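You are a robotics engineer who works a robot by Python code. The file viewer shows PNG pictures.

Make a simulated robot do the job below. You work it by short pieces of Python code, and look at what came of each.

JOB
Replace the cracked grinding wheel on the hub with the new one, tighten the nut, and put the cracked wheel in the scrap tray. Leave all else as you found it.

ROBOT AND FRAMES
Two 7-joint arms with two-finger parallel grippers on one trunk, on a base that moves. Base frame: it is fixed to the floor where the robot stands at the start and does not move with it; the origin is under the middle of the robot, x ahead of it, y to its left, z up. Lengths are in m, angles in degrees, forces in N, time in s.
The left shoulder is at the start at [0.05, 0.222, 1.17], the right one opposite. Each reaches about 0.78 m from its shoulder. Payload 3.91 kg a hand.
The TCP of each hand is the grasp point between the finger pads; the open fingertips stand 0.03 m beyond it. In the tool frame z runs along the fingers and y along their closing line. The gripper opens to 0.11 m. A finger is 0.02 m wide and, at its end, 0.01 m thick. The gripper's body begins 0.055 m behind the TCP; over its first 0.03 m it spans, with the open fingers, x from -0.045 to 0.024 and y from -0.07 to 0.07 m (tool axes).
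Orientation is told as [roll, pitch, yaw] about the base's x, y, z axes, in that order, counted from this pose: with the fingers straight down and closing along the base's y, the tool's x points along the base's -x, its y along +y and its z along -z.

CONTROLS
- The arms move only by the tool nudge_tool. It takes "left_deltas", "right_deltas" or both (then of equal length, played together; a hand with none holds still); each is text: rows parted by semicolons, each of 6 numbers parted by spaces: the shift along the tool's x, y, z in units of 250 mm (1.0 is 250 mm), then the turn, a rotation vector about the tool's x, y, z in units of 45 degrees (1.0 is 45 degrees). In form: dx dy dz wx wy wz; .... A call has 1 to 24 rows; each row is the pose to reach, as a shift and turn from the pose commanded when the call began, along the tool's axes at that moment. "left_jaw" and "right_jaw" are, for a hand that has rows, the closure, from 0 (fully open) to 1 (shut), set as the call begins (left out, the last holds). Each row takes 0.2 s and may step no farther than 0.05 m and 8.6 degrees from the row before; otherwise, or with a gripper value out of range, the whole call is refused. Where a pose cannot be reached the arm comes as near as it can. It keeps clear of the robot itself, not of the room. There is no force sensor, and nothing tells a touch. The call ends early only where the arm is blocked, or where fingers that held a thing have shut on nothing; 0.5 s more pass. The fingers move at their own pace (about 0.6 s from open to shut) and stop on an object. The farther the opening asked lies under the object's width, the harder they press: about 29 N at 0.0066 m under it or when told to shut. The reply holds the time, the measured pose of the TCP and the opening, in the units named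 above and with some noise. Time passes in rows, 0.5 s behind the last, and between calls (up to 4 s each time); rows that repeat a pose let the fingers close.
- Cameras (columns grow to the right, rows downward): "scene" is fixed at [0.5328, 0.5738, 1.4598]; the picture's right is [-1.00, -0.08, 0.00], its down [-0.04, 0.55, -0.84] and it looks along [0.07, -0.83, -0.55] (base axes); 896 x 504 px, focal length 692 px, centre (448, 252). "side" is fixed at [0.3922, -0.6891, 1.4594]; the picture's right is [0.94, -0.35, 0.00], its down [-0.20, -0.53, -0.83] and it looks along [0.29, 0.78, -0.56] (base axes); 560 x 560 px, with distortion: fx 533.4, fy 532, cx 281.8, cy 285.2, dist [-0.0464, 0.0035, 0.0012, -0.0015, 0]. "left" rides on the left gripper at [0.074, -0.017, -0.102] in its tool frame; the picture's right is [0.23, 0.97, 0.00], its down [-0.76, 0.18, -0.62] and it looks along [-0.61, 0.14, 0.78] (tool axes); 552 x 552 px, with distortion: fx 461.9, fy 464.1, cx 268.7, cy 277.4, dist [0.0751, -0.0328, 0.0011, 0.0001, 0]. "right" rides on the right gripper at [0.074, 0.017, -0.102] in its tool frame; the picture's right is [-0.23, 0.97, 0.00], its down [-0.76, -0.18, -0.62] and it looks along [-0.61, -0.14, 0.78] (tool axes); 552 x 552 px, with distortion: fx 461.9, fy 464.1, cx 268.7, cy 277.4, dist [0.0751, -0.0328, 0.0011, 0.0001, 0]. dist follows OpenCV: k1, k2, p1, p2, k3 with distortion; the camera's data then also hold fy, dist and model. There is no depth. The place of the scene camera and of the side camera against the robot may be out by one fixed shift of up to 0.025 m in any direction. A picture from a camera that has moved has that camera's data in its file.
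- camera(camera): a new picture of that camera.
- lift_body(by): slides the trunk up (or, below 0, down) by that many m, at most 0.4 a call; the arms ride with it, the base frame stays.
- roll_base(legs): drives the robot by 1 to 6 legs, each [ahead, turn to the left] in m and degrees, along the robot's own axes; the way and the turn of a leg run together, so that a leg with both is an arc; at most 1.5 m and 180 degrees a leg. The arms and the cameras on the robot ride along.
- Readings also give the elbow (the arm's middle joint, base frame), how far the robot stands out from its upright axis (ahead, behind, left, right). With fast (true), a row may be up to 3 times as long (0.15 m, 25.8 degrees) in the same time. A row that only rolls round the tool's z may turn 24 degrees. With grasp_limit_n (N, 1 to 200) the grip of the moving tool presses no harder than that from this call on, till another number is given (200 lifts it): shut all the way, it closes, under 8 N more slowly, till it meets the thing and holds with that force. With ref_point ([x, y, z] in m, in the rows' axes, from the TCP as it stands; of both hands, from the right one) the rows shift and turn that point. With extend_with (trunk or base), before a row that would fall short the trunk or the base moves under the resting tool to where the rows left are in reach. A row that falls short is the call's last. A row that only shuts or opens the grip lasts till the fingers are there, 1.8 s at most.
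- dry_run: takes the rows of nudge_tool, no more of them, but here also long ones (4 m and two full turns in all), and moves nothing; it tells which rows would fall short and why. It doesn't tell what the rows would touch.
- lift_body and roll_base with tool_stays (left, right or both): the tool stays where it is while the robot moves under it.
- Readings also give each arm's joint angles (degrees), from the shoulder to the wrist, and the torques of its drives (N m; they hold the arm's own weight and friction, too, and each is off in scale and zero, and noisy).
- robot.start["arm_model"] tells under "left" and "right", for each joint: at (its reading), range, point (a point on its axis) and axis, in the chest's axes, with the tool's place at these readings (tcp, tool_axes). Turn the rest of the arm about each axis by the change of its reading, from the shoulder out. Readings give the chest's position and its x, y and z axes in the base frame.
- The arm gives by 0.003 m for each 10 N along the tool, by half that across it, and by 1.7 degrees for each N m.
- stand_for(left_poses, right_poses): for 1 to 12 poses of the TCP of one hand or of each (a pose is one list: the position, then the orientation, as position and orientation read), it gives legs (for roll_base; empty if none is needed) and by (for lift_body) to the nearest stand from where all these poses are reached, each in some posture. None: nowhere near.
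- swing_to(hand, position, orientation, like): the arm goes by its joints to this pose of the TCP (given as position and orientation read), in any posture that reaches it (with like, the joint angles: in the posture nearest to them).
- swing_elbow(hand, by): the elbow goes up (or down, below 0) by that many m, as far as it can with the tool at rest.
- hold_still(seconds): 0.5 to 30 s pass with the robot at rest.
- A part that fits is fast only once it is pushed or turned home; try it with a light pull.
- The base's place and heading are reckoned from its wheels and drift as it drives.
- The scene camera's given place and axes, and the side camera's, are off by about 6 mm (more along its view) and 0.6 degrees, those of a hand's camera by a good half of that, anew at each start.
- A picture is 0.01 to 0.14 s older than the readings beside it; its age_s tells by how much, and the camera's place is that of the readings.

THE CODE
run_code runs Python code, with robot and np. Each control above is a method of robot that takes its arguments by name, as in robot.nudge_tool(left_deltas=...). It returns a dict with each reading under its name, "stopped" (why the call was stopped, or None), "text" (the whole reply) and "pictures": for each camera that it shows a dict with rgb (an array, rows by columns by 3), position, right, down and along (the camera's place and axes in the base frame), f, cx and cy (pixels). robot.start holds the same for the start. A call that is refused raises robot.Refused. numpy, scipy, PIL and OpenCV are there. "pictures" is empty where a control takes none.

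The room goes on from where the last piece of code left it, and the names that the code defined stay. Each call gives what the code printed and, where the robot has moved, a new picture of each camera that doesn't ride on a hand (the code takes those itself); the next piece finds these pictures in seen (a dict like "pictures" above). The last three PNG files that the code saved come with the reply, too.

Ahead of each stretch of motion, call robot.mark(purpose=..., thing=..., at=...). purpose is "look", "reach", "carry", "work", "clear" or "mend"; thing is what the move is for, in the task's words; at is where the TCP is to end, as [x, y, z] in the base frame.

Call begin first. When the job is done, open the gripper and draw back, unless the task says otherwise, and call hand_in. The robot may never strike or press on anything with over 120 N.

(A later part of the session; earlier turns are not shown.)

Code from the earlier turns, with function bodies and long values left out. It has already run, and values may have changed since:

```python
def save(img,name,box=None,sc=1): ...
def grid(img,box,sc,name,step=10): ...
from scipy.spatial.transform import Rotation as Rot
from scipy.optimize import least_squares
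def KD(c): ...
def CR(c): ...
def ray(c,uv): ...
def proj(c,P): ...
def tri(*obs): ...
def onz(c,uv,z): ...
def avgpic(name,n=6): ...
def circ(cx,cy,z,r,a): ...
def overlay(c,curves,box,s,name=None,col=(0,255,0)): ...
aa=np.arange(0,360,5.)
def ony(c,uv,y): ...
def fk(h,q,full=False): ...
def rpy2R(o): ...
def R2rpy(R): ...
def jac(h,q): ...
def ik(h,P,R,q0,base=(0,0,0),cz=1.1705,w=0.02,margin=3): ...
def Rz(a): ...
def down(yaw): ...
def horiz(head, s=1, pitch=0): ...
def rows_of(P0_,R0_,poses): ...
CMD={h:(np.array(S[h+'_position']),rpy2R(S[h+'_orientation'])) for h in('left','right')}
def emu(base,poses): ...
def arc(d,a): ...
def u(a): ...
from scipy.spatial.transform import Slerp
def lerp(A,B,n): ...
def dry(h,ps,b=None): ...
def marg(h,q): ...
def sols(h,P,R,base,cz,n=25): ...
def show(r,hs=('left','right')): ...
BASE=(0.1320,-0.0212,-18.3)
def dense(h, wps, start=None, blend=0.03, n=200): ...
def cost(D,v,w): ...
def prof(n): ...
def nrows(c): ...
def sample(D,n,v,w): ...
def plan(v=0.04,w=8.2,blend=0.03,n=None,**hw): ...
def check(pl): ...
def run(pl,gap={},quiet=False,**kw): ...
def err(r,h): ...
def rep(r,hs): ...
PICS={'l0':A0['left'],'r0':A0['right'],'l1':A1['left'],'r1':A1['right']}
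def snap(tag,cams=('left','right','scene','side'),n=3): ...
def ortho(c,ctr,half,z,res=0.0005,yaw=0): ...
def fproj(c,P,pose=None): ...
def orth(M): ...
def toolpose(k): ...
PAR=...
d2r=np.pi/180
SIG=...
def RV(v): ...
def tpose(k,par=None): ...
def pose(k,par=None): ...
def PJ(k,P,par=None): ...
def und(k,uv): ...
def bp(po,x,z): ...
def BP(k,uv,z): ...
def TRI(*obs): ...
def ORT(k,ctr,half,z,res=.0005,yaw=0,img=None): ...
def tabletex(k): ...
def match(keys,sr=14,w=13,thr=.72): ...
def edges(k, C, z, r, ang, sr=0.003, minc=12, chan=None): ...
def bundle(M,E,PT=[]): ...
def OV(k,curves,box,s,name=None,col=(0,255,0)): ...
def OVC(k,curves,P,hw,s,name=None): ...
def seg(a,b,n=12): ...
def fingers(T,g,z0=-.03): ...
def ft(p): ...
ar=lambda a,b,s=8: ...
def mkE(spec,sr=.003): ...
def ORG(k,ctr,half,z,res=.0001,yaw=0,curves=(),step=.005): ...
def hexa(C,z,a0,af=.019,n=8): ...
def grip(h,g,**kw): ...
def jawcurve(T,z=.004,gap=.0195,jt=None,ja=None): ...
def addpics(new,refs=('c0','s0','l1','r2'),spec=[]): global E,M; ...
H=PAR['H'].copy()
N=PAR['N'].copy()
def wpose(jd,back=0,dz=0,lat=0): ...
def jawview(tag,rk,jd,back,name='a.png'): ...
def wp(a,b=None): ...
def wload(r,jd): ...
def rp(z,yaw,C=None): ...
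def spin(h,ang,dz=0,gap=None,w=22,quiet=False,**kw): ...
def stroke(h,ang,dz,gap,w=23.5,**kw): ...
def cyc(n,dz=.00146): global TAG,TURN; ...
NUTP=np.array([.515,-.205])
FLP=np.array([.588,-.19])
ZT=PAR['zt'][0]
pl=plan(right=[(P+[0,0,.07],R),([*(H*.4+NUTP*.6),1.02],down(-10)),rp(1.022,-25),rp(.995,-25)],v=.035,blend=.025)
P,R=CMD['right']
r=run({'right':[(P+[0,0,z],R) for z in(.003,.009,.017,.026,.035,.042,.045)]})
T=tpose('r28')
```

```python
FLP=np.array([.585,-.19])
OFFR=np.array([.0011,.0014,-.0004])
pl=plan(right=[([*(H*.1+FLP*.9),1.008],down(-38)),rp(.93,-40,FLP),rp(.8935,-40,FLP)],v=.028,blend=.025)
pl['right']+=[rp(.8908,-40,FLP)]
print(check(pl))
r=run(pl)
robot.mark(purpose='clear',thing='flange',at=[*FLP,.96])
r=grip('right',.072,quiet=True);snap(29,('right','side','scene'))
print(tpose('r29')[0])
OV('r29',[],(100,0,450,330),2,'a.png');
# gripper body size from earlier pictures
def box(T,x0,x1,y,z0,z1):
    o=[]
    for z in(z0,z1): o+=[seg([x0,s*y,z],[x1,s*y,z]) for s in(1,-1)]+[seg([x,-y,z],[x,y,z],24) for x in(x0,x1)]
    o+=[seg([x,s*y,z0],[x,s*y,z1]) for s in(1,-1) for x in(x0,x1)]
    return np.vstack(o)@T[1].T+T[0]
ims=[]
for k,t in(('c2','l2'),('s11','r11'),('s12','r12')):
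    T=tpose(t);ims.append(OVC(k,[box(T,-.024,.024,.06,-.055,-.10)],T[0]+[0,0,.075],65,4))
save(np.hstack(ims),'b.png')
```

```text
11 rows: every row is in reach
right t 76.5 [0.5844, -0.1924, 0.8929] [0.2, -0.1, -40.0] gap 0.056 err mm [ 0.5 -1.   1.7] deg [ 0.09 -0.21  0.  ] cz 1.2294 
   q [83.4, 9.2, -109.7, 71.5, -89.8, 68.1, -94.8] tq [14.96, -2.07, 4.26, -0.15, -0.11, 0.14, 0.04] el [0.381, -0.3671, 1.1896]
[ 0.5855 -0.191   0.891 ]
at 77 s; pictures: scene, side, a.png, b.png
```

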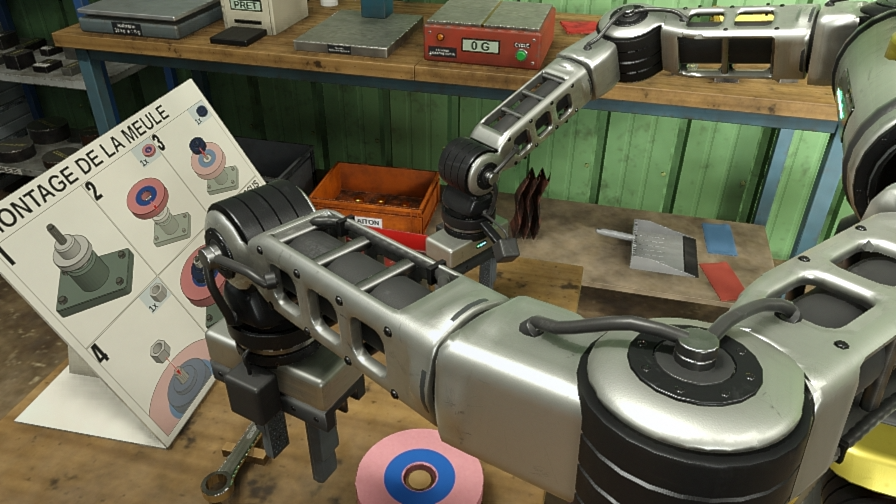

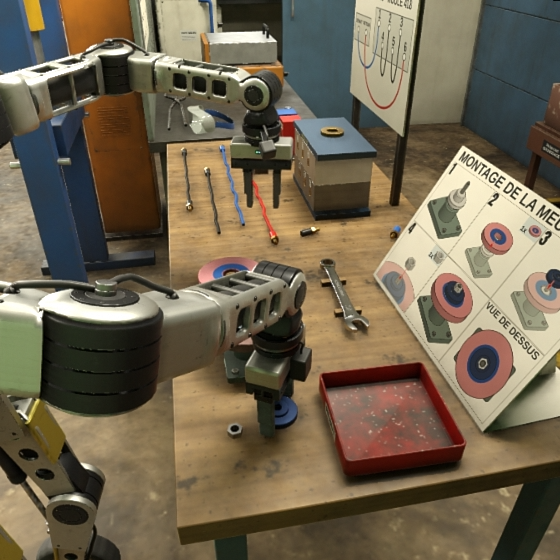

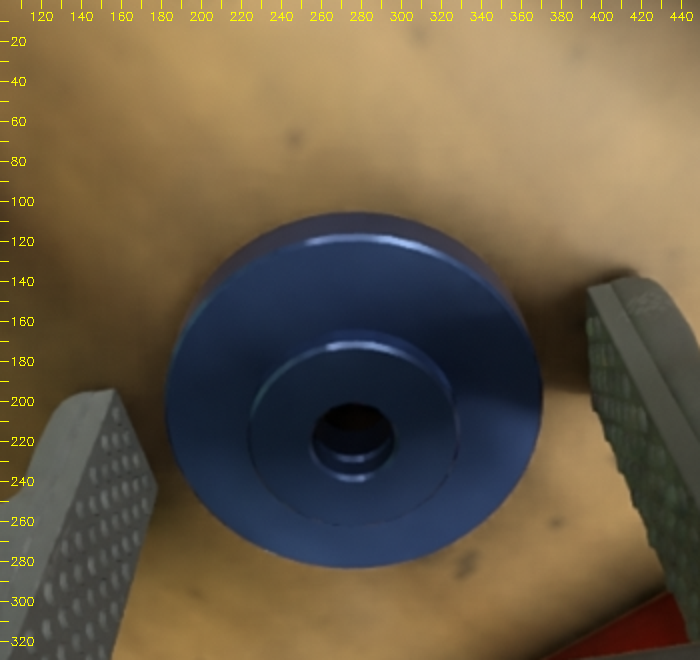

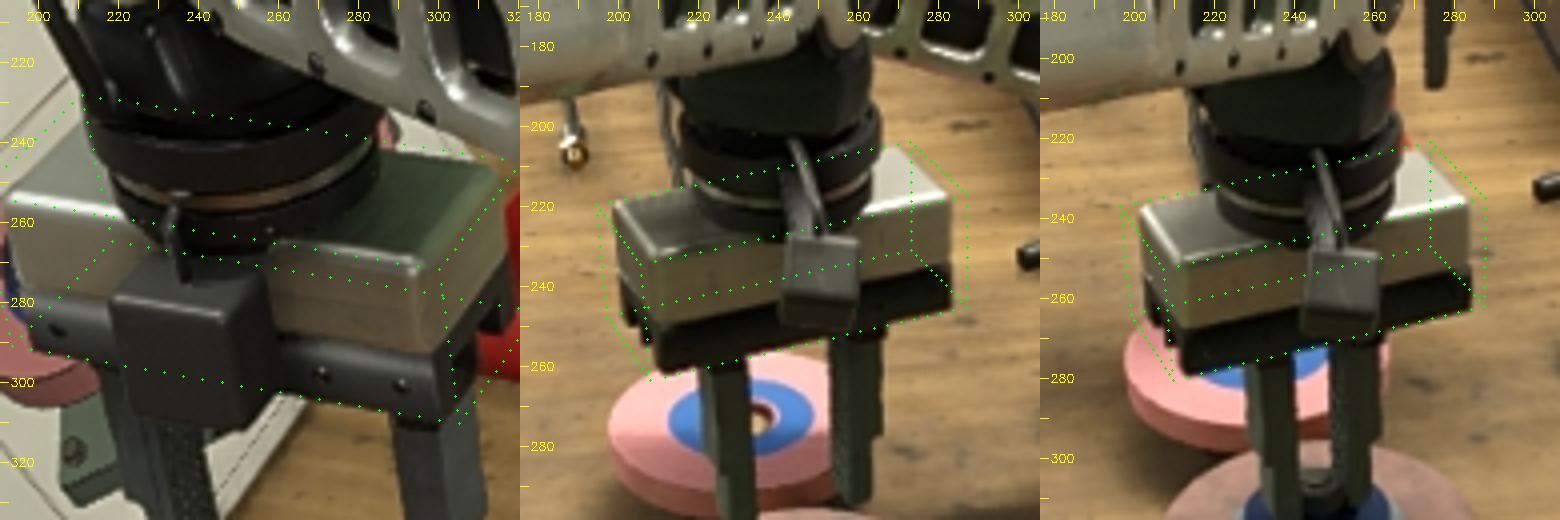

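```python
ZO=.9276;ZN=.894
P,R=CMD['right']
def hp(C,d,z,hd,s,pitch=0): return (np.array([*(C-d*u(hd)),z]),horiz(hd,s,pitch))
for hd in(30,38,45):
    pl=plan(right=[(P+[0,0,.06],R),hp(H,.125,.965,hd,1,10),hp(H,.112,ZO,hd,1),hp(H,.064,ZO,hd,1),hp(H,.064,ZO+.06,hd,1)],v=.035)
    print(hd,check(pl))
for s in(1,-1):
  for hd in(-15,-25):
    mid=([.60,.215,1.0],Slerp([0,1],Rot.from_matrix([CMD['left'][1],horiz(hd,s)]))(.5).as_matrix())
    pl=plan(left=[hp(N,.125,.93,hd,s,8),hp(N,.112,ZN,hd,s),hp(N,.066,ZN,hd,s)],v=.035)
    print('L',s,hd,check(pl))
E1=BP('r1',(259.5,84),ZT);E2=BP('l1',(549,26),ZT);print(E1,E2,BP('s0',(168,145),ZT),BP('s0',(177,528),ZT))
```

```text
30 17 rows: every row is in reach
38 17 rows: every row is in reach
45 17 rows: every row is in reach
L 1 -15 25 rows: every row is in reach
L 1 -25 26 rows: every row is in reach
L -1 -15 14 rows: left hand would fall short: row 7, 8, 9, 10, 11, 12, 13, 14 (row 7: joint 3, 7 at its end (1 is at the shoulder); short by 0.004 m and 1.0 degrees; another posture of the arm reaches the last pose; with extend_with the robot looks for a place from which the rows are in reach)
L -1 -25 14 rows: left hand would fall short: row 8, 9, 10, 11, 12, 13, 14 (row 8: joint 3, 7 at its end (1 is at the shoulder); short by 0.01 m and 4.0 degrees; another posture of the arm reaches the last pose; with extend_with the robot looks for a place from which the rows are in reach)
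[ 0.4117 -0.3161  0.8581] [0.5042 0.215  0.8581] [0.6502 1.0215 0.8581] [ 0.412  -0.3195  0.8581]
at 77 s; pictures: scene, side
```

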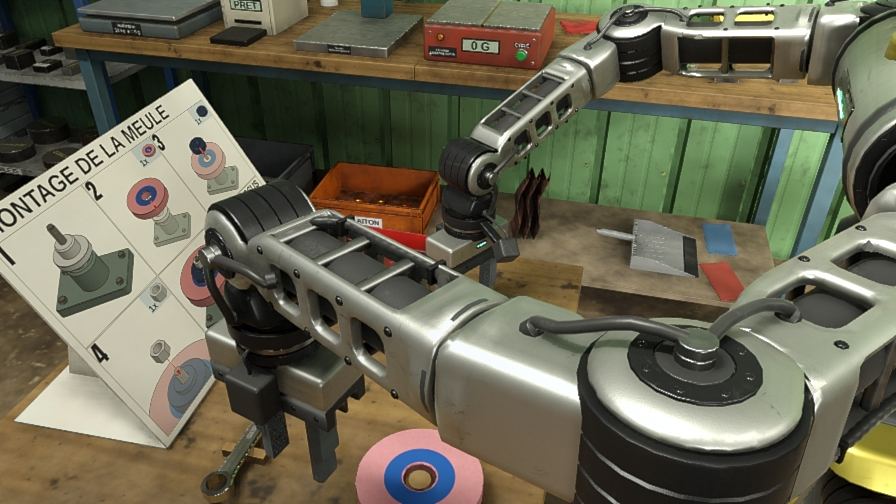

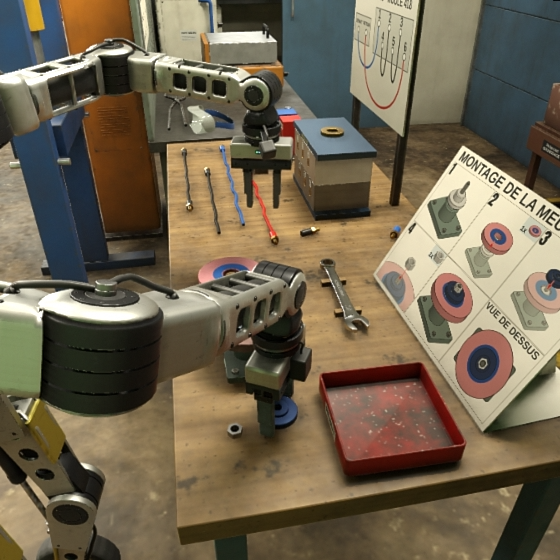

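```python
def bpts(x0,x1,y0,y1,z0,z1,st=.008):
    g=[np.linspace(a,b,max(2,int(abs(b-a)/st)+1)) for a,b in((x0,x1),(y0,y1),(z0,z1))]
    return np.array(np.meshgrid(*g)).reshape(3,-1).T
def gmodel(h,g):
    sy=-1 if h=='left' else 1
    F=np.vstack([bpts(-.01,.01,s*g/2,s*(g/2+.01),.03,.008,.004) for s in(1,-1)]+[bpts(-.011,.011,s*g/2,s*(g/2+.017),.008,-.055) for s in(1,-1)])
    B=np.vstack([bpts(-.024,.024,-.057,.057,-.055,-.10),bpts(-.045,-.024,-.02,.02,-.055,-.10),bpts(.055,.105,sy*.017-.022,sy*.017+.022,-.085,-.14)]+[circ(0,0,z,r_,aa[::3]) for z,r_ in((-.11,.04),(-.135,.04),(-.16,.05),(-.19,.055),(-.23,.04))])
    return {'fing':F,'body':B}
def dbox(P,c,yaw,hx,hy,z0,z1):
    q=np.c_[np.abs((P[:,:2]-c)@Rz(yaw)[:2,:2])-[hx,hy],np.abs(P[:,2]-(z0+z1)/2)-(z1-z0)/2]
    return np.linalg.norm(np.maximum(q,0),axis=1)+np.minimum(q.max(1),0)
def dcyl(P,c,r_,z0,z1):
    q=np.c_[np.linalg.norm(P[:,:2]-c,axis=1)-r_,np.abs(P[:,2]-(z0+z1)/2)-(z1-z0)/2]
    return np.linalg.norm(np.maximum(q,0),axis=1)+np.minimum(q.max(1),0)
TC=[TRI(('c0',a),('s0',b))[0] for a,b in(((406,298),(320,373)),((302,278),(421,362.5)),((347,223.5),(465,444)),((442,238),(343,463)))];print(np.array(TC))
TRAY=np.mean(TC,0)[:2]
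OBST={'table':lambda P:dbox(P,np.array([.412,-.318])+.35*u(-10)+.7*u(80),-10,.35,.7,ZT-.1,ZT),
 'hubwheel':lambda P:dcyl(P,H,.0625,.9196,.9356),'hub':lambda P:np.minimum(np.minimum(dcyl(P,H,.03,ZT,.9196),dcyl(P,H,.006,ZT,.9635)),dbox(P,H,-10,.042,.062,ZT,ZT+.017)),
 'new':lambda P:dcyl(P,N,.0625,.886,.902),'stand':lambda P:dcyl(P,N,.03,ZT,.886),'tray':lambda P:dbox(P,TRAY,-12,.082,.082,ZT,.893),
 'nut':lambda P:dcyl(P,NUTP,.011,ZT,ZT+.011),'flange':lambda P:dcyl(P,FLP,.0285,ZT,ZT+.0145),
 'card':lambda P:-((P-[.892,.085,ZT])@np.array([*(u(-7.2)*.917),-.4]))}
def clear(h,ps,g,extra=None,skip=(),lim=.02):
    m=gmodel(h,g)
    if extra is not None:m['load']=extra
    ps=[CMD[h]]+list(ps);out={}
    for i in range(len(ps)-1):
        for P,R in lerp(ps[i],ps[i+1],3):
            for a,X in m.items():
                W=X@R.T+P
                for b,f in OBST.items():
                    if b in skip:continue
                    d=f(W).min()
                    if d<out.get((a,b),(lim*1000,))[0]/1000: out[(a,b)]=(round(float(d)*1000,1),i+1)
    return out
HD=35
pl=plan(right=[(P+[0,0,.065],R),hp(H,.128,.965,HD,1,10),hp(H,.115,ZO,HD,1),hp(H,.103,ZO,HD,1)],v=.035,blend=.025)
print(check(pl),clear('right',pl['right'],.072))
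```

```text
[[ 0.6642 -0.1666  0.8915]
 [ 0.8174 -0.2007  0.8911]
 [ 0.7855 -0.3559  0.8901]
 [ 0.6285 -0.325   0.8901]]
15 rows: every row is in reach {('fing', 'table'): (8.7, 1), ('fing', 'flange'): (5.8, 1), ('fing', 'hubwheel'): (16.3, 5), ('fing', 'hub'): (7.0, 15), ('body', 'table'): (12.5, 15)}
at 77 s; pictures: scene, side
```

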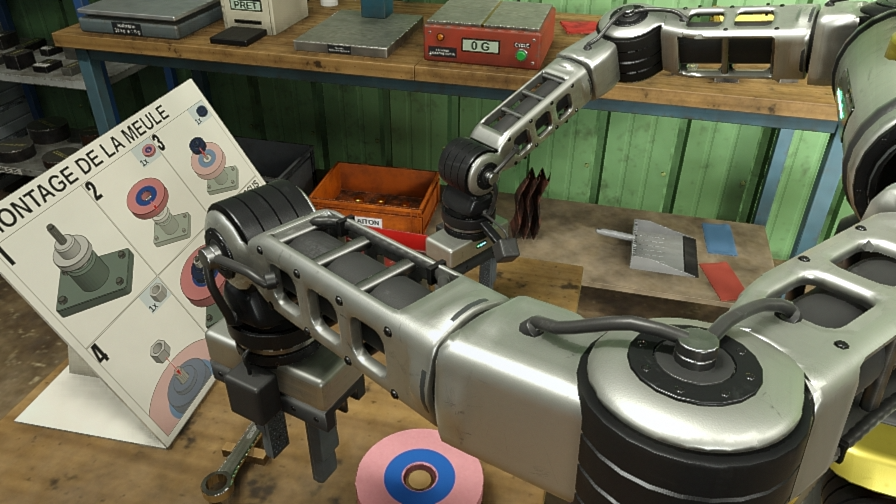

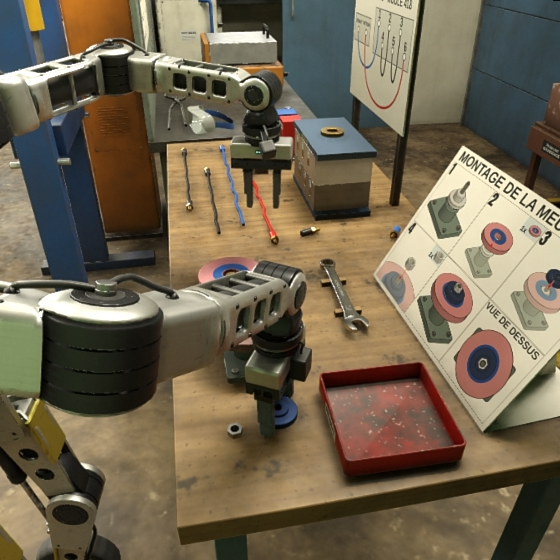

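```python
robot.mark(purpose='reach',thing='cracked grinding wheel',at=list(hp(H,.064,ZO,HD,1)[0]))
r=run(pl);snap(30,('right','side','scene'))
T=tpose('r30');print(T[0]-CMD['right'][0],np.degrees(Rot.from_matrix(T[1]@CMD['right'][1].T).as_rotvec()))
OV('r30',[circ(*H,.9356,.0625,aa),circ(*H,.9196,.0625,aa),circ(*H,.9633,.005,aa[::4]),circ(*H,.9196,.0285,aa)],(0,0,552,380),2.5,'a.png');
```

```text
right t 80.7 [0.5005, -0.1103, 0.9287] [90.4, 0.1, -55.0] gap 0.0716 err mm [1.3 3.7 1.1] deg [ 0.31 -0.27 -0.  ] cz 1.2312 
   q [4.9, 27.9, -51.9, 105.8, -163.1, -3.9, -86.0] tq [5.07, -1.31, 0.87, 5.62, -0.1, -0.8, 0.03] el [0.107, -0.3754, 0.9621]
[ 0.0019  0.0035 -0.    ] [ 0.2501 -0.2109 -0.0229]
at 81 s; pictures: scene, side, a.png
```

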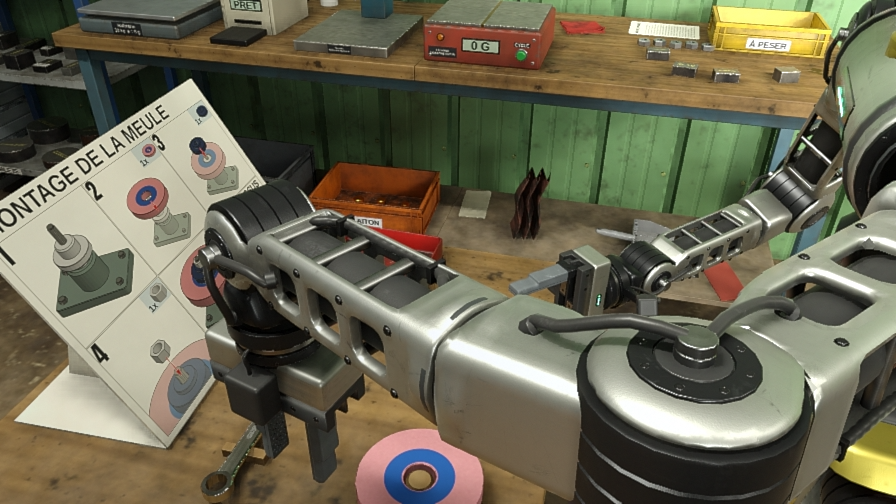

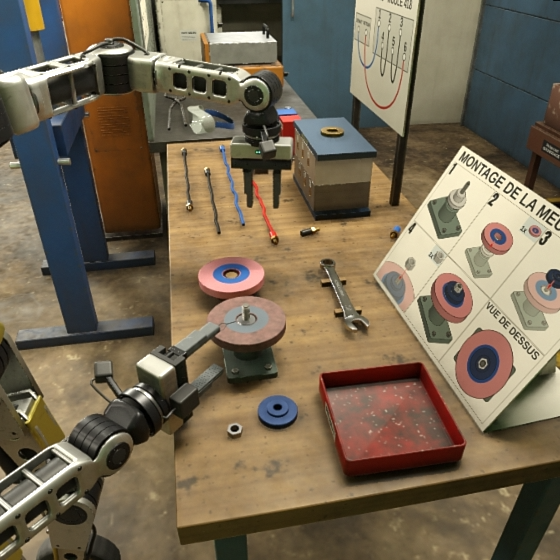

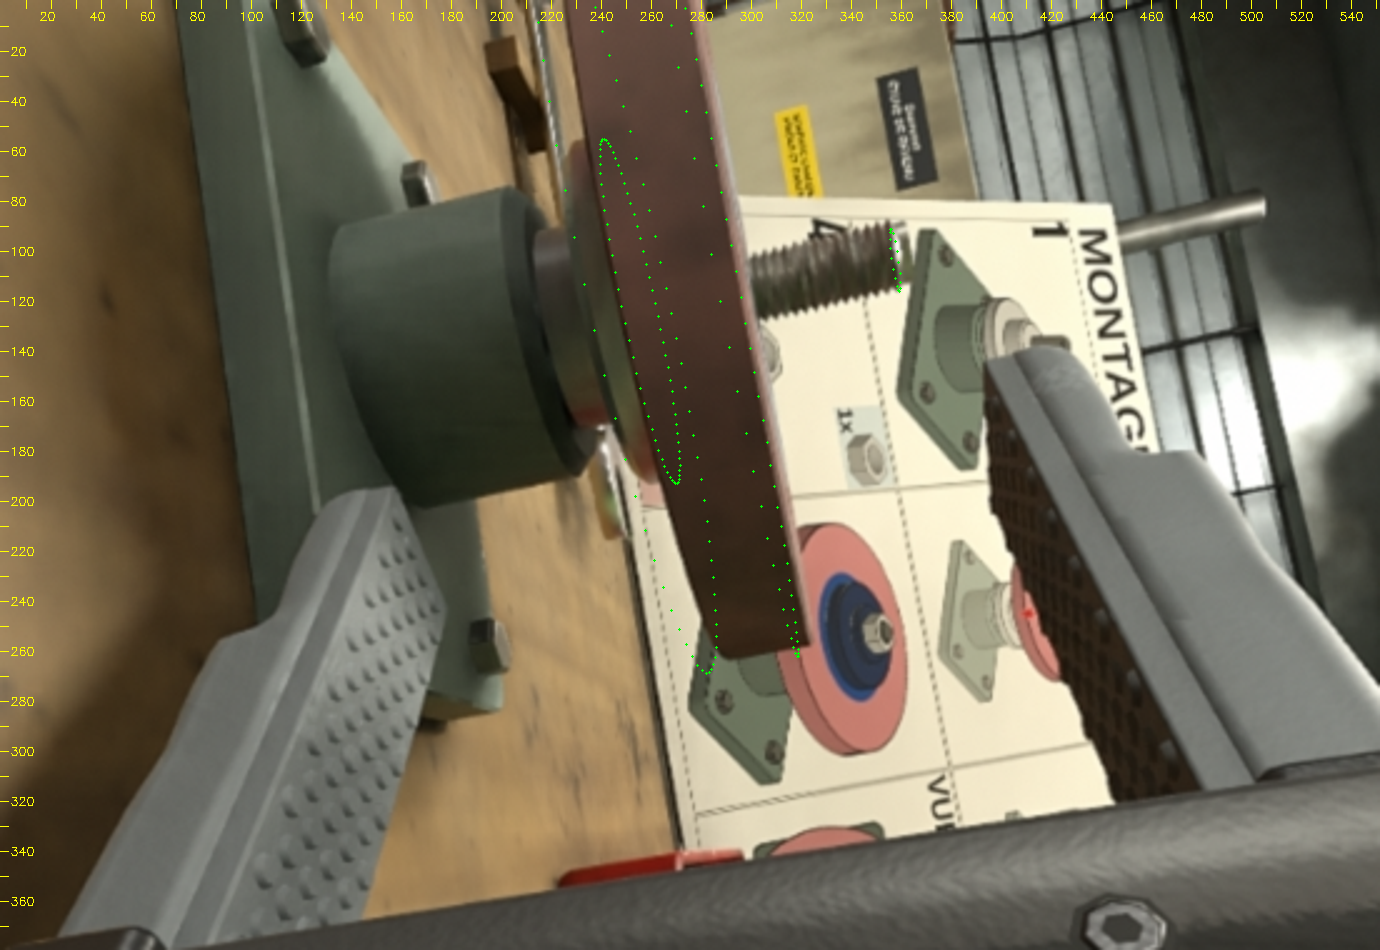

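```python
def shift(k,d): PAR['n'+k]=np.r_[d,0,0,0];SIG['n'+k]=np.r_[[.0004]*3,[.04*d2r]*3]
def fitshift(k,obs):
    # obs: (curve points, pixel) pairs: pixel lies on the projected curve
    def f(d):
        p=dict(PAR);p['n'+k]=np.r_[d,0,0,0];o=[]
        for C,uv in obs:
            q=PJ(k,C,p)
            if len(q)==1:o+=list(q[0]-uv);continue
            i=np.linalg.norm(q-uv,axis=1).argmin();t=q[min(i+1,len(q)-1)]-q[max(i-1,0)];t/=np.linalg.norm(t);e=q[i]-uv;o.append(t[0]*e[1]-t[1]*e[0])
        return np.r_[o,d/.003]
    s=least_squares(f,np.zeros(3),x_scale=.001,diff_step=None);shift(k,s.x);return s.x,s.fun.round(1)
c=PICS['r30'];print(c['age_s'],c['position'],r['right_position'])
near=np.arange(110,240,.5)
print(fitshift('r30',[(np.array([[*H,.9633]]),(363.5,101)),(circ(*H,.9196,.0625,near),(227.5,2)),(circ(*H,.9196,.0625,near),(240.5,100)),(circ(*H,.9196,.0625,near),(266,200)),(circ(*H,.9356,.0625,near),(279,10)),(circ(*H,.9356,.0625,near),(302,140))]))
T=tpose('r30');print(T[0]-CMD['right'][0])
a=OV('r30',[circ(*H,.9356,.0625,aa),circ(*H,.9196,.0625,aa),circ(*H,.9633,.005,aa[::4]),circ(*H,.9196,.0285,aa),fingers(T,.072)],(130,0,450,300),3)
b=OVC('s30',[fingers(T,.072)],T[0],45,10);save(np.hstack([a,b]),'a.png')
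```

```text
0.018 [ 0.3756 -0.1086  0.9431] [0.5005, -0.1103, 0.9287]
(array([-0.0035, -0.0014, -0.0031]), array([ 0.4,  0.1,  1.9, -1.7,  0.5, -0.2, -0.1, -1.2, -0.5, -1. ]))
[-0.0016  0.0021 -0.0031]
at 81 s; pictures: a.png
```

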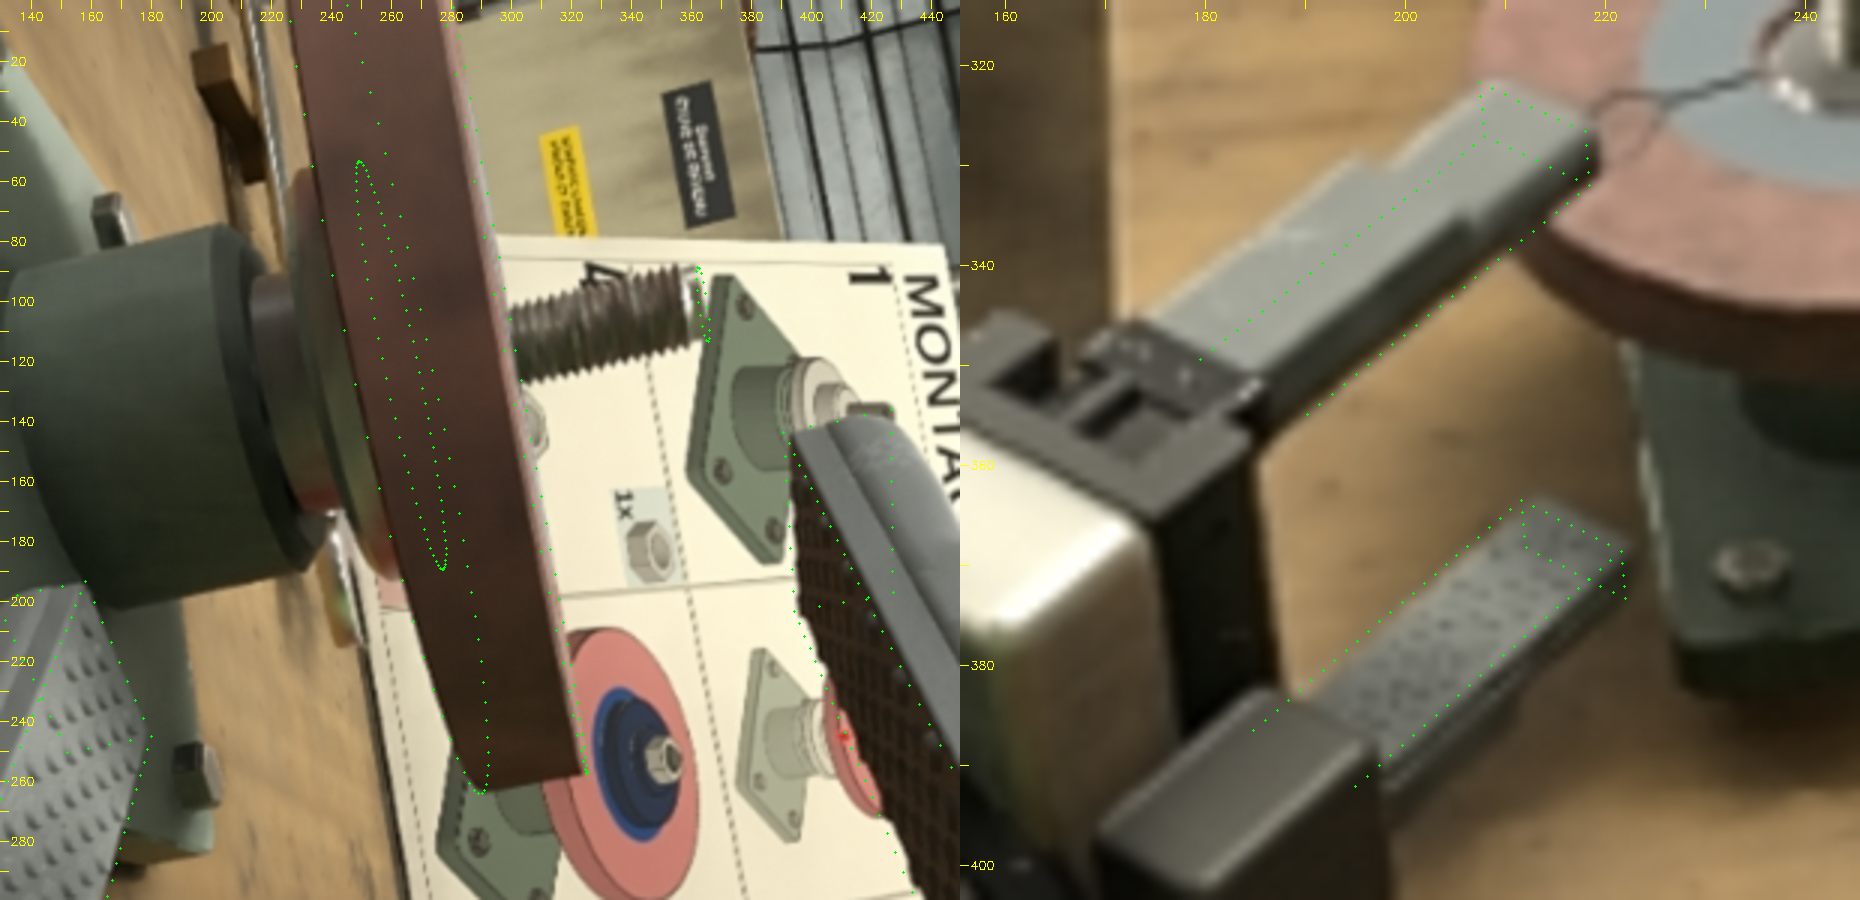

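```python
OFFR=np.array([-.001,.002,-.0028])
def rh(d,z,hd=HD,C=None): 
    p,R=hp(H if C is None else C,d,z,hd,1);return (p-OFFR,R)
for hdw,pw in((33,[.47,-.43,1.0]),(10,[.47,-.42,1.0]),(-10,[.48,-.41,1.0])):
    pl=plan(right=[rh(.0645,ZO),rh(.0645,ZO+.06),(pw,horiz(hdw,1))],v=.025,blend=.005)
    print(check(pl))
    pl=plan(right=[rh(.0645,ZO),rh(.0645,ZO+.06),(pw,horiz(hdw,1)),([.68,-.29,1.0],horiz(33,1,40)),([.68,-.29,.91],horiz(33,1,45))],v=.04,blend=.005)
    print('   ',check(pl))
```

```text
20 rows: every row is in reach
    21 rows: every row is in reach
19 rows: every row is in reach
    21 rows: every row is in reach
19 rows: every row is in reach
    22 rows: every row is in reach
at 81 s; pictures: scene, side
```

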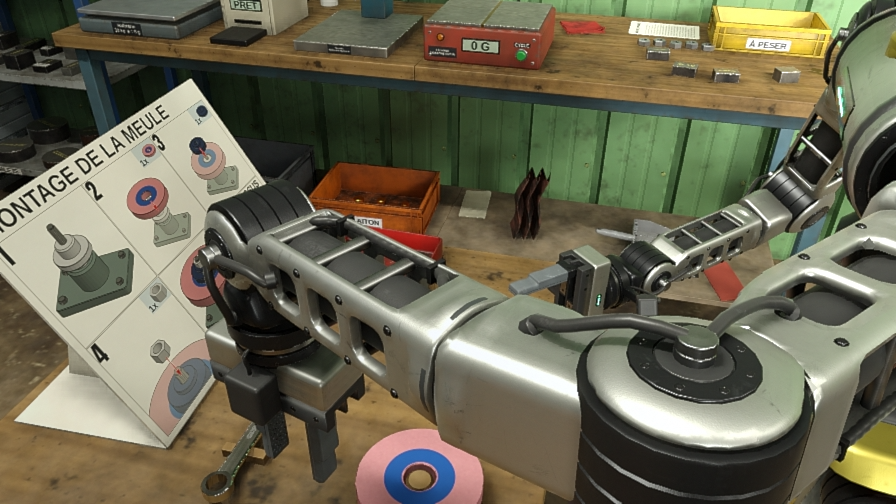

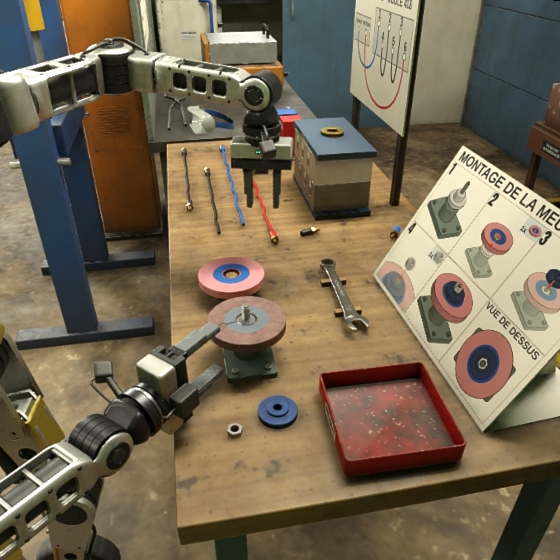

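```python
r=run({'right':[rh(d,ZO) for d in(.099,.089,.077,.068,.0645)]},gap={'right':.032});snap(31,('right','side'))
shift('r31',np.array([-.003,-.0014,-.0028]));T=tpose('r31');print(T[0]-CMD['right'][0],np.degrees(Rot.from_matrix(T[1]@CMD['right'][1].T).as_rotvec()))
OV('r31',[circ(*H,.9356,.0625,aa),circ(*H,.9196,.0625,aa),circ(*H,.9633,.005,aa[::4]),fingers(T,.032)],(130,0,450,330),3,'a.png');print(T[1].T@([*H,ZO]-T[0]))
```

```text
right t 82.1 [0.5331, -0.0911, 0.9313] [90.2, 0.1, -55.0] gap 0.0315 err mm [1.4 2.9 0.9] deg [ 0.2  -0.11 -0.  ] cz 1.2312 
   q [9.9, 22.2, -53.3, 100.9, -162.6, -1.4, -86.1] tq [5.92, -2.36, 0.95, 5.43, -0.09, -0.91, 0.04] el [0.1367, -0.361, 0.9548]
[-0.001   0.0014 -0.0016] [ 0.1763 -0.1326  0.0107]
[ 0.0005 -0.0014  0.0648]
at 82 s; pictures: scene, side, a.png
```

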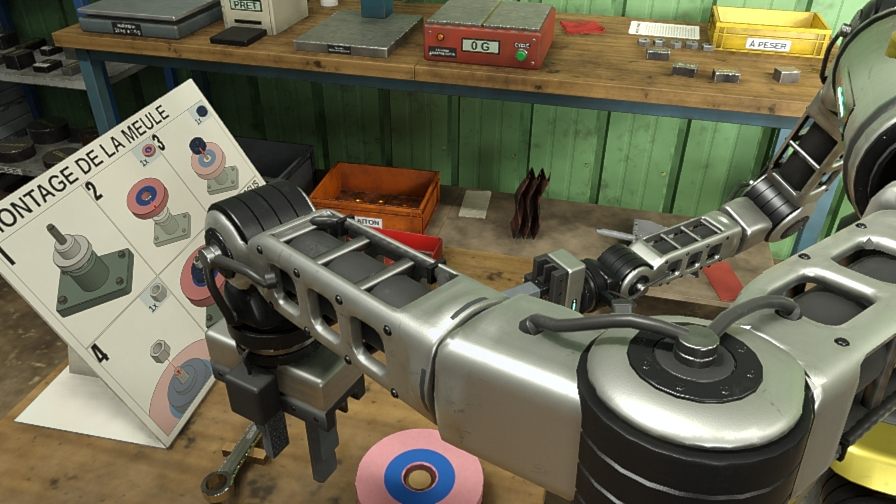

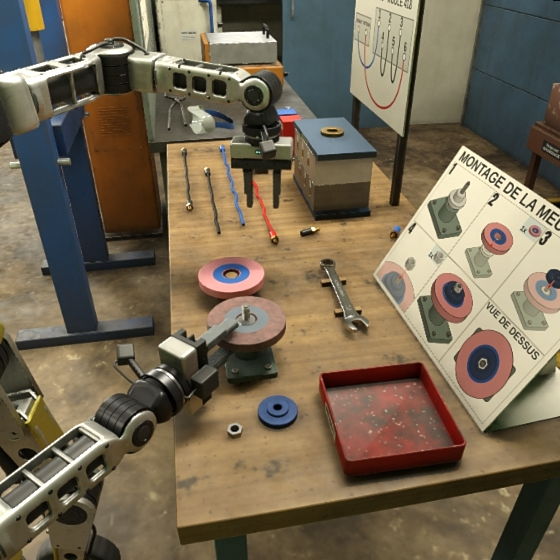

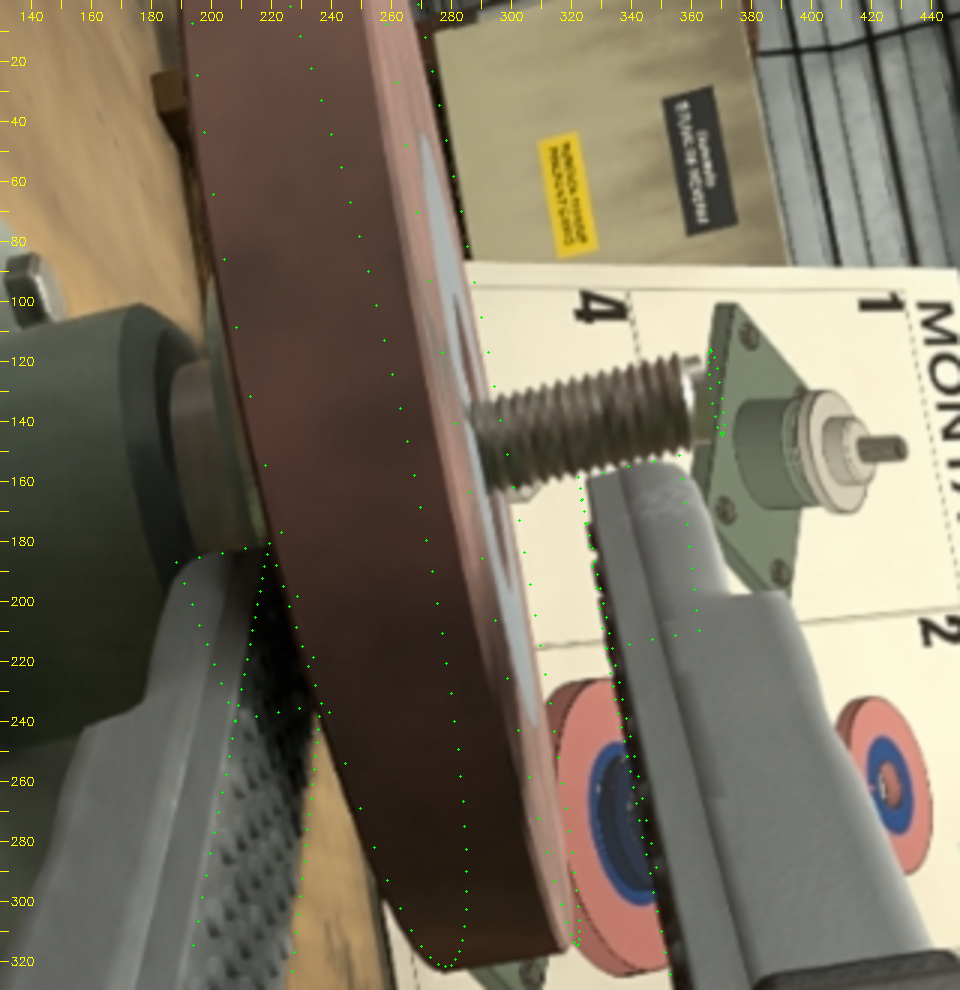

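```python
print(fitshift('r31',[(circ(*H,.9196,.0625,near),(191,20)),(circ(*H,.9196,.0625,near),(199.5,80)),(circ(*H,.9196,.0625,near),(222,190)),(circ(*H,.9356,.0625,near),(252,10)),(circ(*H,.9356,.0625,near),(272,130)),(seg([*H,.94],[*H,.97],50),(340,137))]))
T=tpose('r31');dz=ZO-T[0][2];print(dz,T[1].T@([*H,ZO]-T[0]))
dz=float(np.clip(dz,-.003,0))
P,R=CMD['right'];P=P+[0,0,dz]
r=run({'right':[(P,R),(P,R)]},gap={'right':0});snap(32,('right',))
assert .013<r['right_finger_gap']<.0175
robot.mark(purpose='carry',thing='cracked grinding wheel',at=[.47,-.42,1.0])
r=run({'right':[(P+[0,0,z],R) for z in(.002,.005,.009,.014,.02,.025)]});snap(33,('right','side'))
save(np.hstack([OV(k,[],(130,0,450,330),2.5) for k in('r32','r33')]),'a.png')
```

```text
(array([-0.0061, -0.002 , -0.001 ]), array([ 0.3,  0.8,  0.1, -0.4, -0.8,  0.1, -2. , -0.7, -0.3]))
-0.0029734503560547854 [-0.0008 -0.0032  0.0677]
right t 82.6 [0.5332, -0.0923, 0.9294] [90.4, 0.1, -55.0] gap 0.0159 err mm [1.5 1.7 2. ] deg [ 0.31 -0.27 -0.  ] cz 1.2313 
   q [9.9, 22.1, -53.4, 100.3, -162.7, -2.0, -86.2] tq [5.98, -2.87, 0.57, 4.88, -0.06, -0.46, 0.0] el [0.1381, -0.3598, 0.9539]
right t 85.2 [0.5319, -0.0909, 0.9524] [89.8, 0.3, -54.9] gap 0.0159 err mm [ 0.2  3.1 -0. ] deg [0.13 0.34 0.1 ] cz 1.231 
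   q [8.9, 22.1, -50.9, 105.5, -149.5, 3.7, -99.5] tq [7.22, -4.14, 2.18, 7.87, -0.07, -1.88, -0.02] el [0.132, -0.3575, 0.9574]
at 85 s; pictures: scene, side, a.png
```

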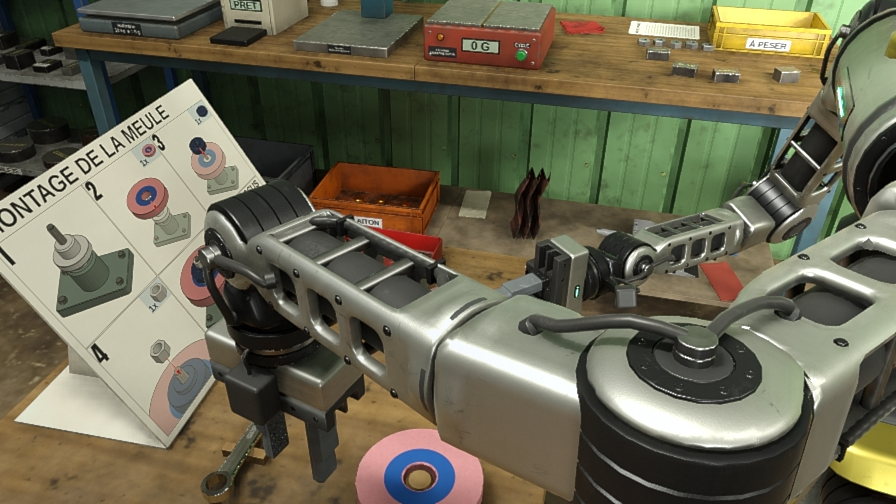

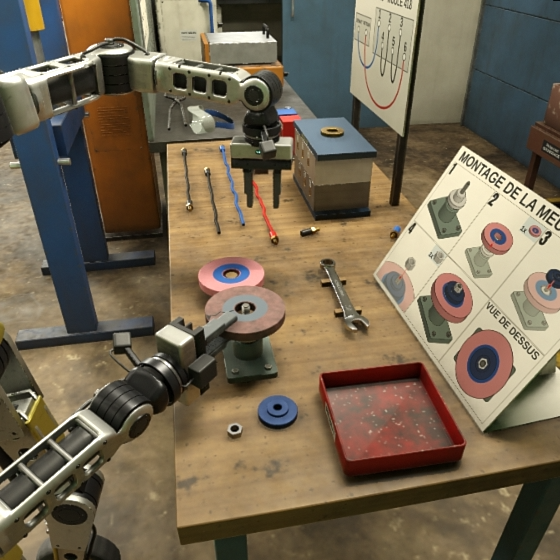

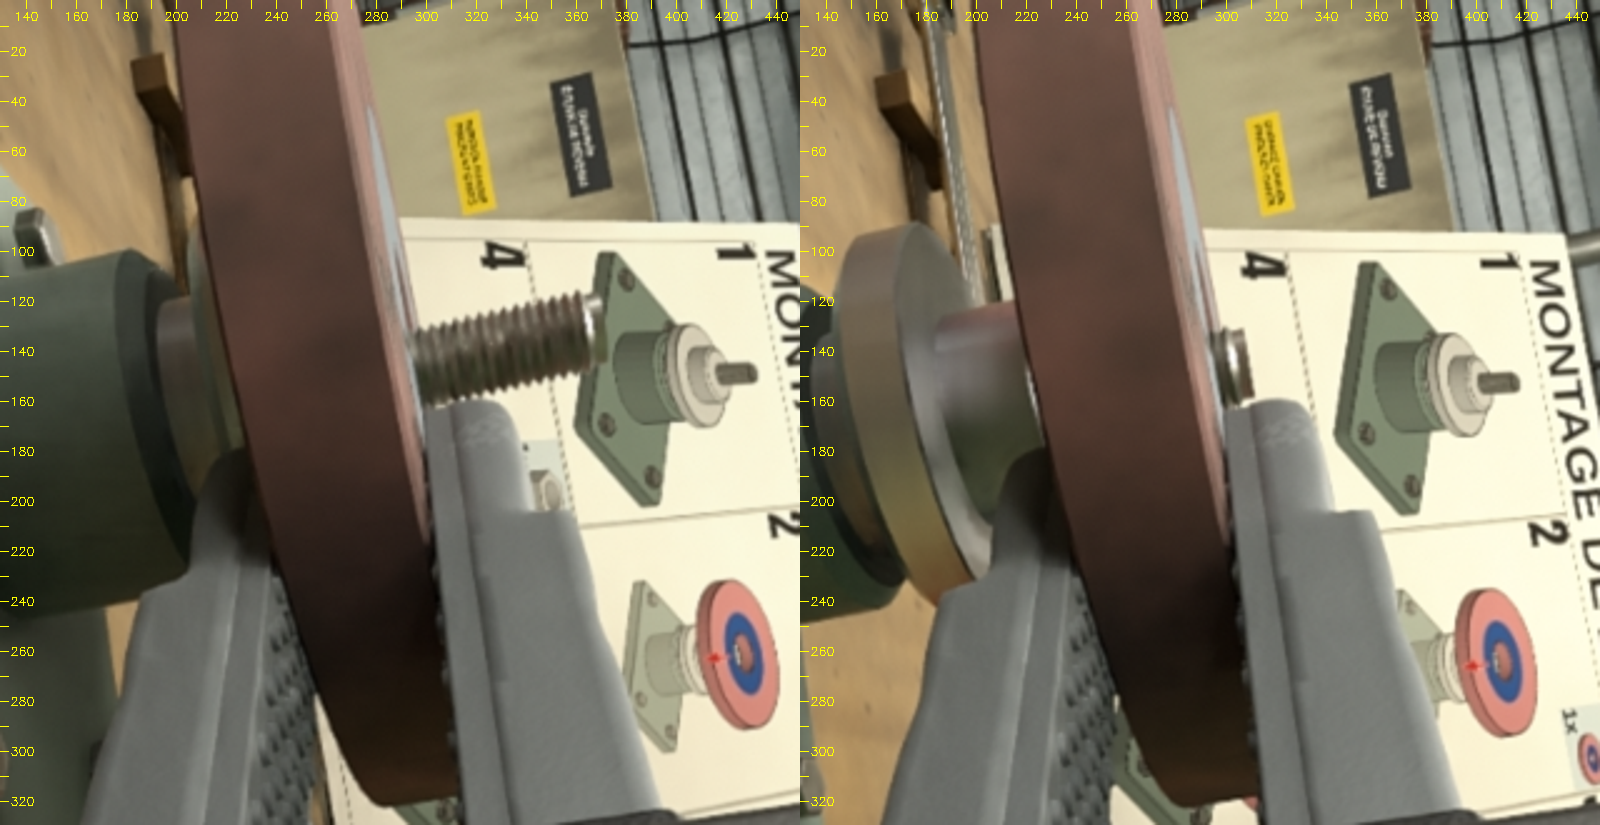

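```python
WHEELPTS=lambda d:np.vstack([np.c_[r_*np.cos(aa*d2r),np.full(len(aa),y),d+r_*np.sin(aa*d2r)] for y in(-.008,.008) for r_ in(.016,.025,.035,.045,.055,.0625)])
P,R=CMD['right']
RW=(np.array([.48,-.42,1.0]),horiz(15,1))
LH=-10
Ra=CMD['left'][1]
lw=[([.62,.20,1.02],down(-30)@RV([0,0,0])),hp(N,.125,.94,LH,1,12),hp(N,.118,ZN+.008,LH,1),hp(N,.108,ZN+.008,LH,1)]
for nm,w_ in(('via',lw),('direct',lw[1:])):
    pl=plan(left=w_,v=.035,blend=.03)
    print(nm,check(pl),clear('left',pl['left'],.03,skip=('hubwheel',)))
    for hd2 in(-30,-45):
        ps=pl['left'][::2]+[hp(N,.07,ZN,LH,1),hp(N,.07,ZN+.03,LH,1),hp((N*2+H)/3,.07,.96,(2*LH+hd2)/3,1),hp((N+H*2)/3,.07,.985,(LH+2*hd2)/3,1),hp(H,.07,.985,hd2,1),hp(H,.07,ZO,hd2,1),hp(H,.11,ZO,hd2,1)]
        print('  ',hd2,len(ps),check({'left':ps}))
```

```text
via 27 rows: left hand would fall short: row 17, 18, 19, 20, 21, 22, 23 (row 17: joint 4 at its end (1 is at the shoulder); short by 0.016 m and 10.0 degrees; another posture of the arm reaches the last pose; with extend_with the robot looks for a place from which the rows are in reach) {('fing', 'table'): (11.9, 27), ('fing', 'new'): (15.5, 27)}
   -30 21 21 rows: left hand would fall short: row 10, 11, 12, 13, 14 (row 10: joint 4 at its end (1 is at the shoulder); short by 0.015 m and 10.0 degrees; another posture of the arm reaches the last pose; with extend_with the robot looks for a place from which the rows are in reach)
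   -45 21 21 rows: left hand would fall short: row 10, 11, 12, 13, 14 (row 10: joint 4 at its end (1 is at the shoulder); short by 0.015 m and 10.0 degrees; another posture of the arm reaches the last pose; with extend_with the robot looks for a place from which the rows are in reach)
direct 24 rows: every row is in reach {('fing', 'table'): (11.9, 24), ('fing', 'new'): (15.5, 24)}
   -30 19 19 rows: every row is in reach
   -45 19 19 rows: every row is in reach
at 85 s; pictures: scene, side
```

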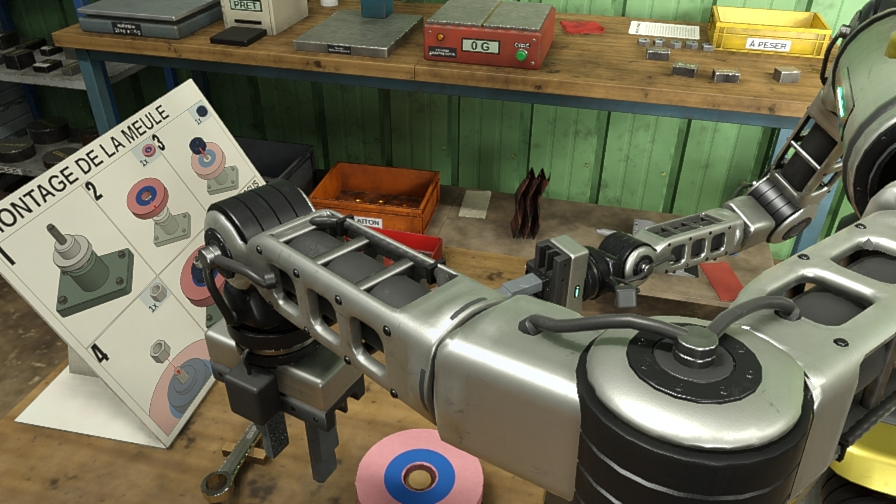

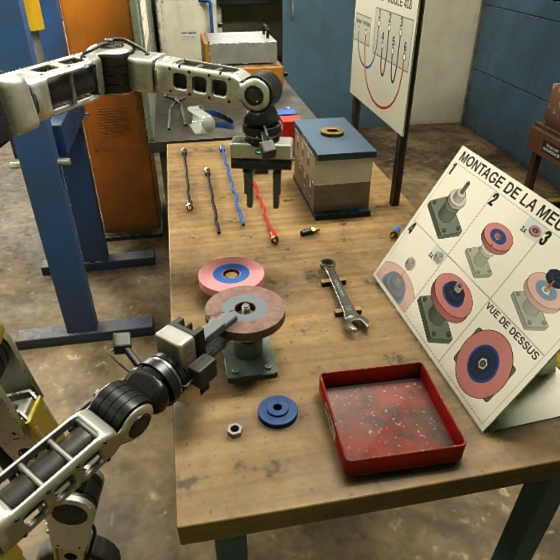

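```python
pl=plan(left=lw[1:],v=.035,blend=.03);n=len(pl['left'])
pl['right']=plan(right=[(P+[0,0,.047],R),RW],blend=.02,n=n)['right']
cl=clear('right',pl['right'],.016,WHEELPTS(.066),skip=('hubwheel',));print(check(pl),cl)
assert cl.get(('load','hub'),(9,))[0]>5 and 'every' in check(pl)
robot.mark(purpose='reach',thing='new grinding wheel',at=list(hp(N,.07,ZN,LH,1)[0]))
r=run(pl,gap={'left':.028});snap(34)
T=tpose('l34');print(T[0]-CMD['left'][0],np.degrees(Rot.from_matrix(T[1]@CMD['left'][1].T).as_rotvec()))
edge=seg([.412,-.318,ZT],[.412+.1755*.8,.482,ZT],160)
a=OV('l34',[circ(*N,.902,.0625,aa),circ(*N,.886,.0625,aa),edge,fingers(T,.028),circ(*H,.9633,.005,aa[::4]),circ(*H,.9196,.0285,aa)],(100,0,450,380),2.5)
save(a,'a.png');save(np.hstack([OVC(k,[fingers(T,.028),box(T,-.024,.024,.056,-.055,-.1)],T[0]-[.03,0,0],w_,800/2/w_) for k,w_ in(('s34',50),('c34',100))]),'b.png')
```

```text
24 rows: every row is in reach {('fing', 'hub'): (18.2, 1), ('load', 'hub'): (7.5, 2)}
left t 91.0 [0.5049, 0.1546, 0.9022] [90.1, 0.1, -100.1] gap 0.0279 err mm [0.1 3.1 0.2] deg [ 0.08 -0.12 -0.1 ] cz 1.2313 
   q [34.9, 60.1, -119.4, 117.9, -69.6, -102.7, 38.2] tq [4.36, 4.94, 1.73, 3.64, -0.7, -0.51, 0.01] el [0.4091, 0.3836, 1.0937]
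right t 91.0 [0.48, -0.4186, 0.9993] [89.9, 0.0, -74.9] gap 0.0159 err mm [-0.   1.4 -0.7] deg [-0.03  0.1   0.1 ] cz 1.2313 
   q [-2.3, 69.5, -31.1, 109.8, -127.7, -21.7, -85.5] tq [7.15, 6.99, 4.98, 4.12, 0.05, -1.87, 0.03] el [0.0343, -0.5125, 1.1177]
[0.0001 0.0023 0.001 ] [ 0.0792 -0.2115 -0.1341]
at 91 s; pictures: scene, side, a.png, b.png
```

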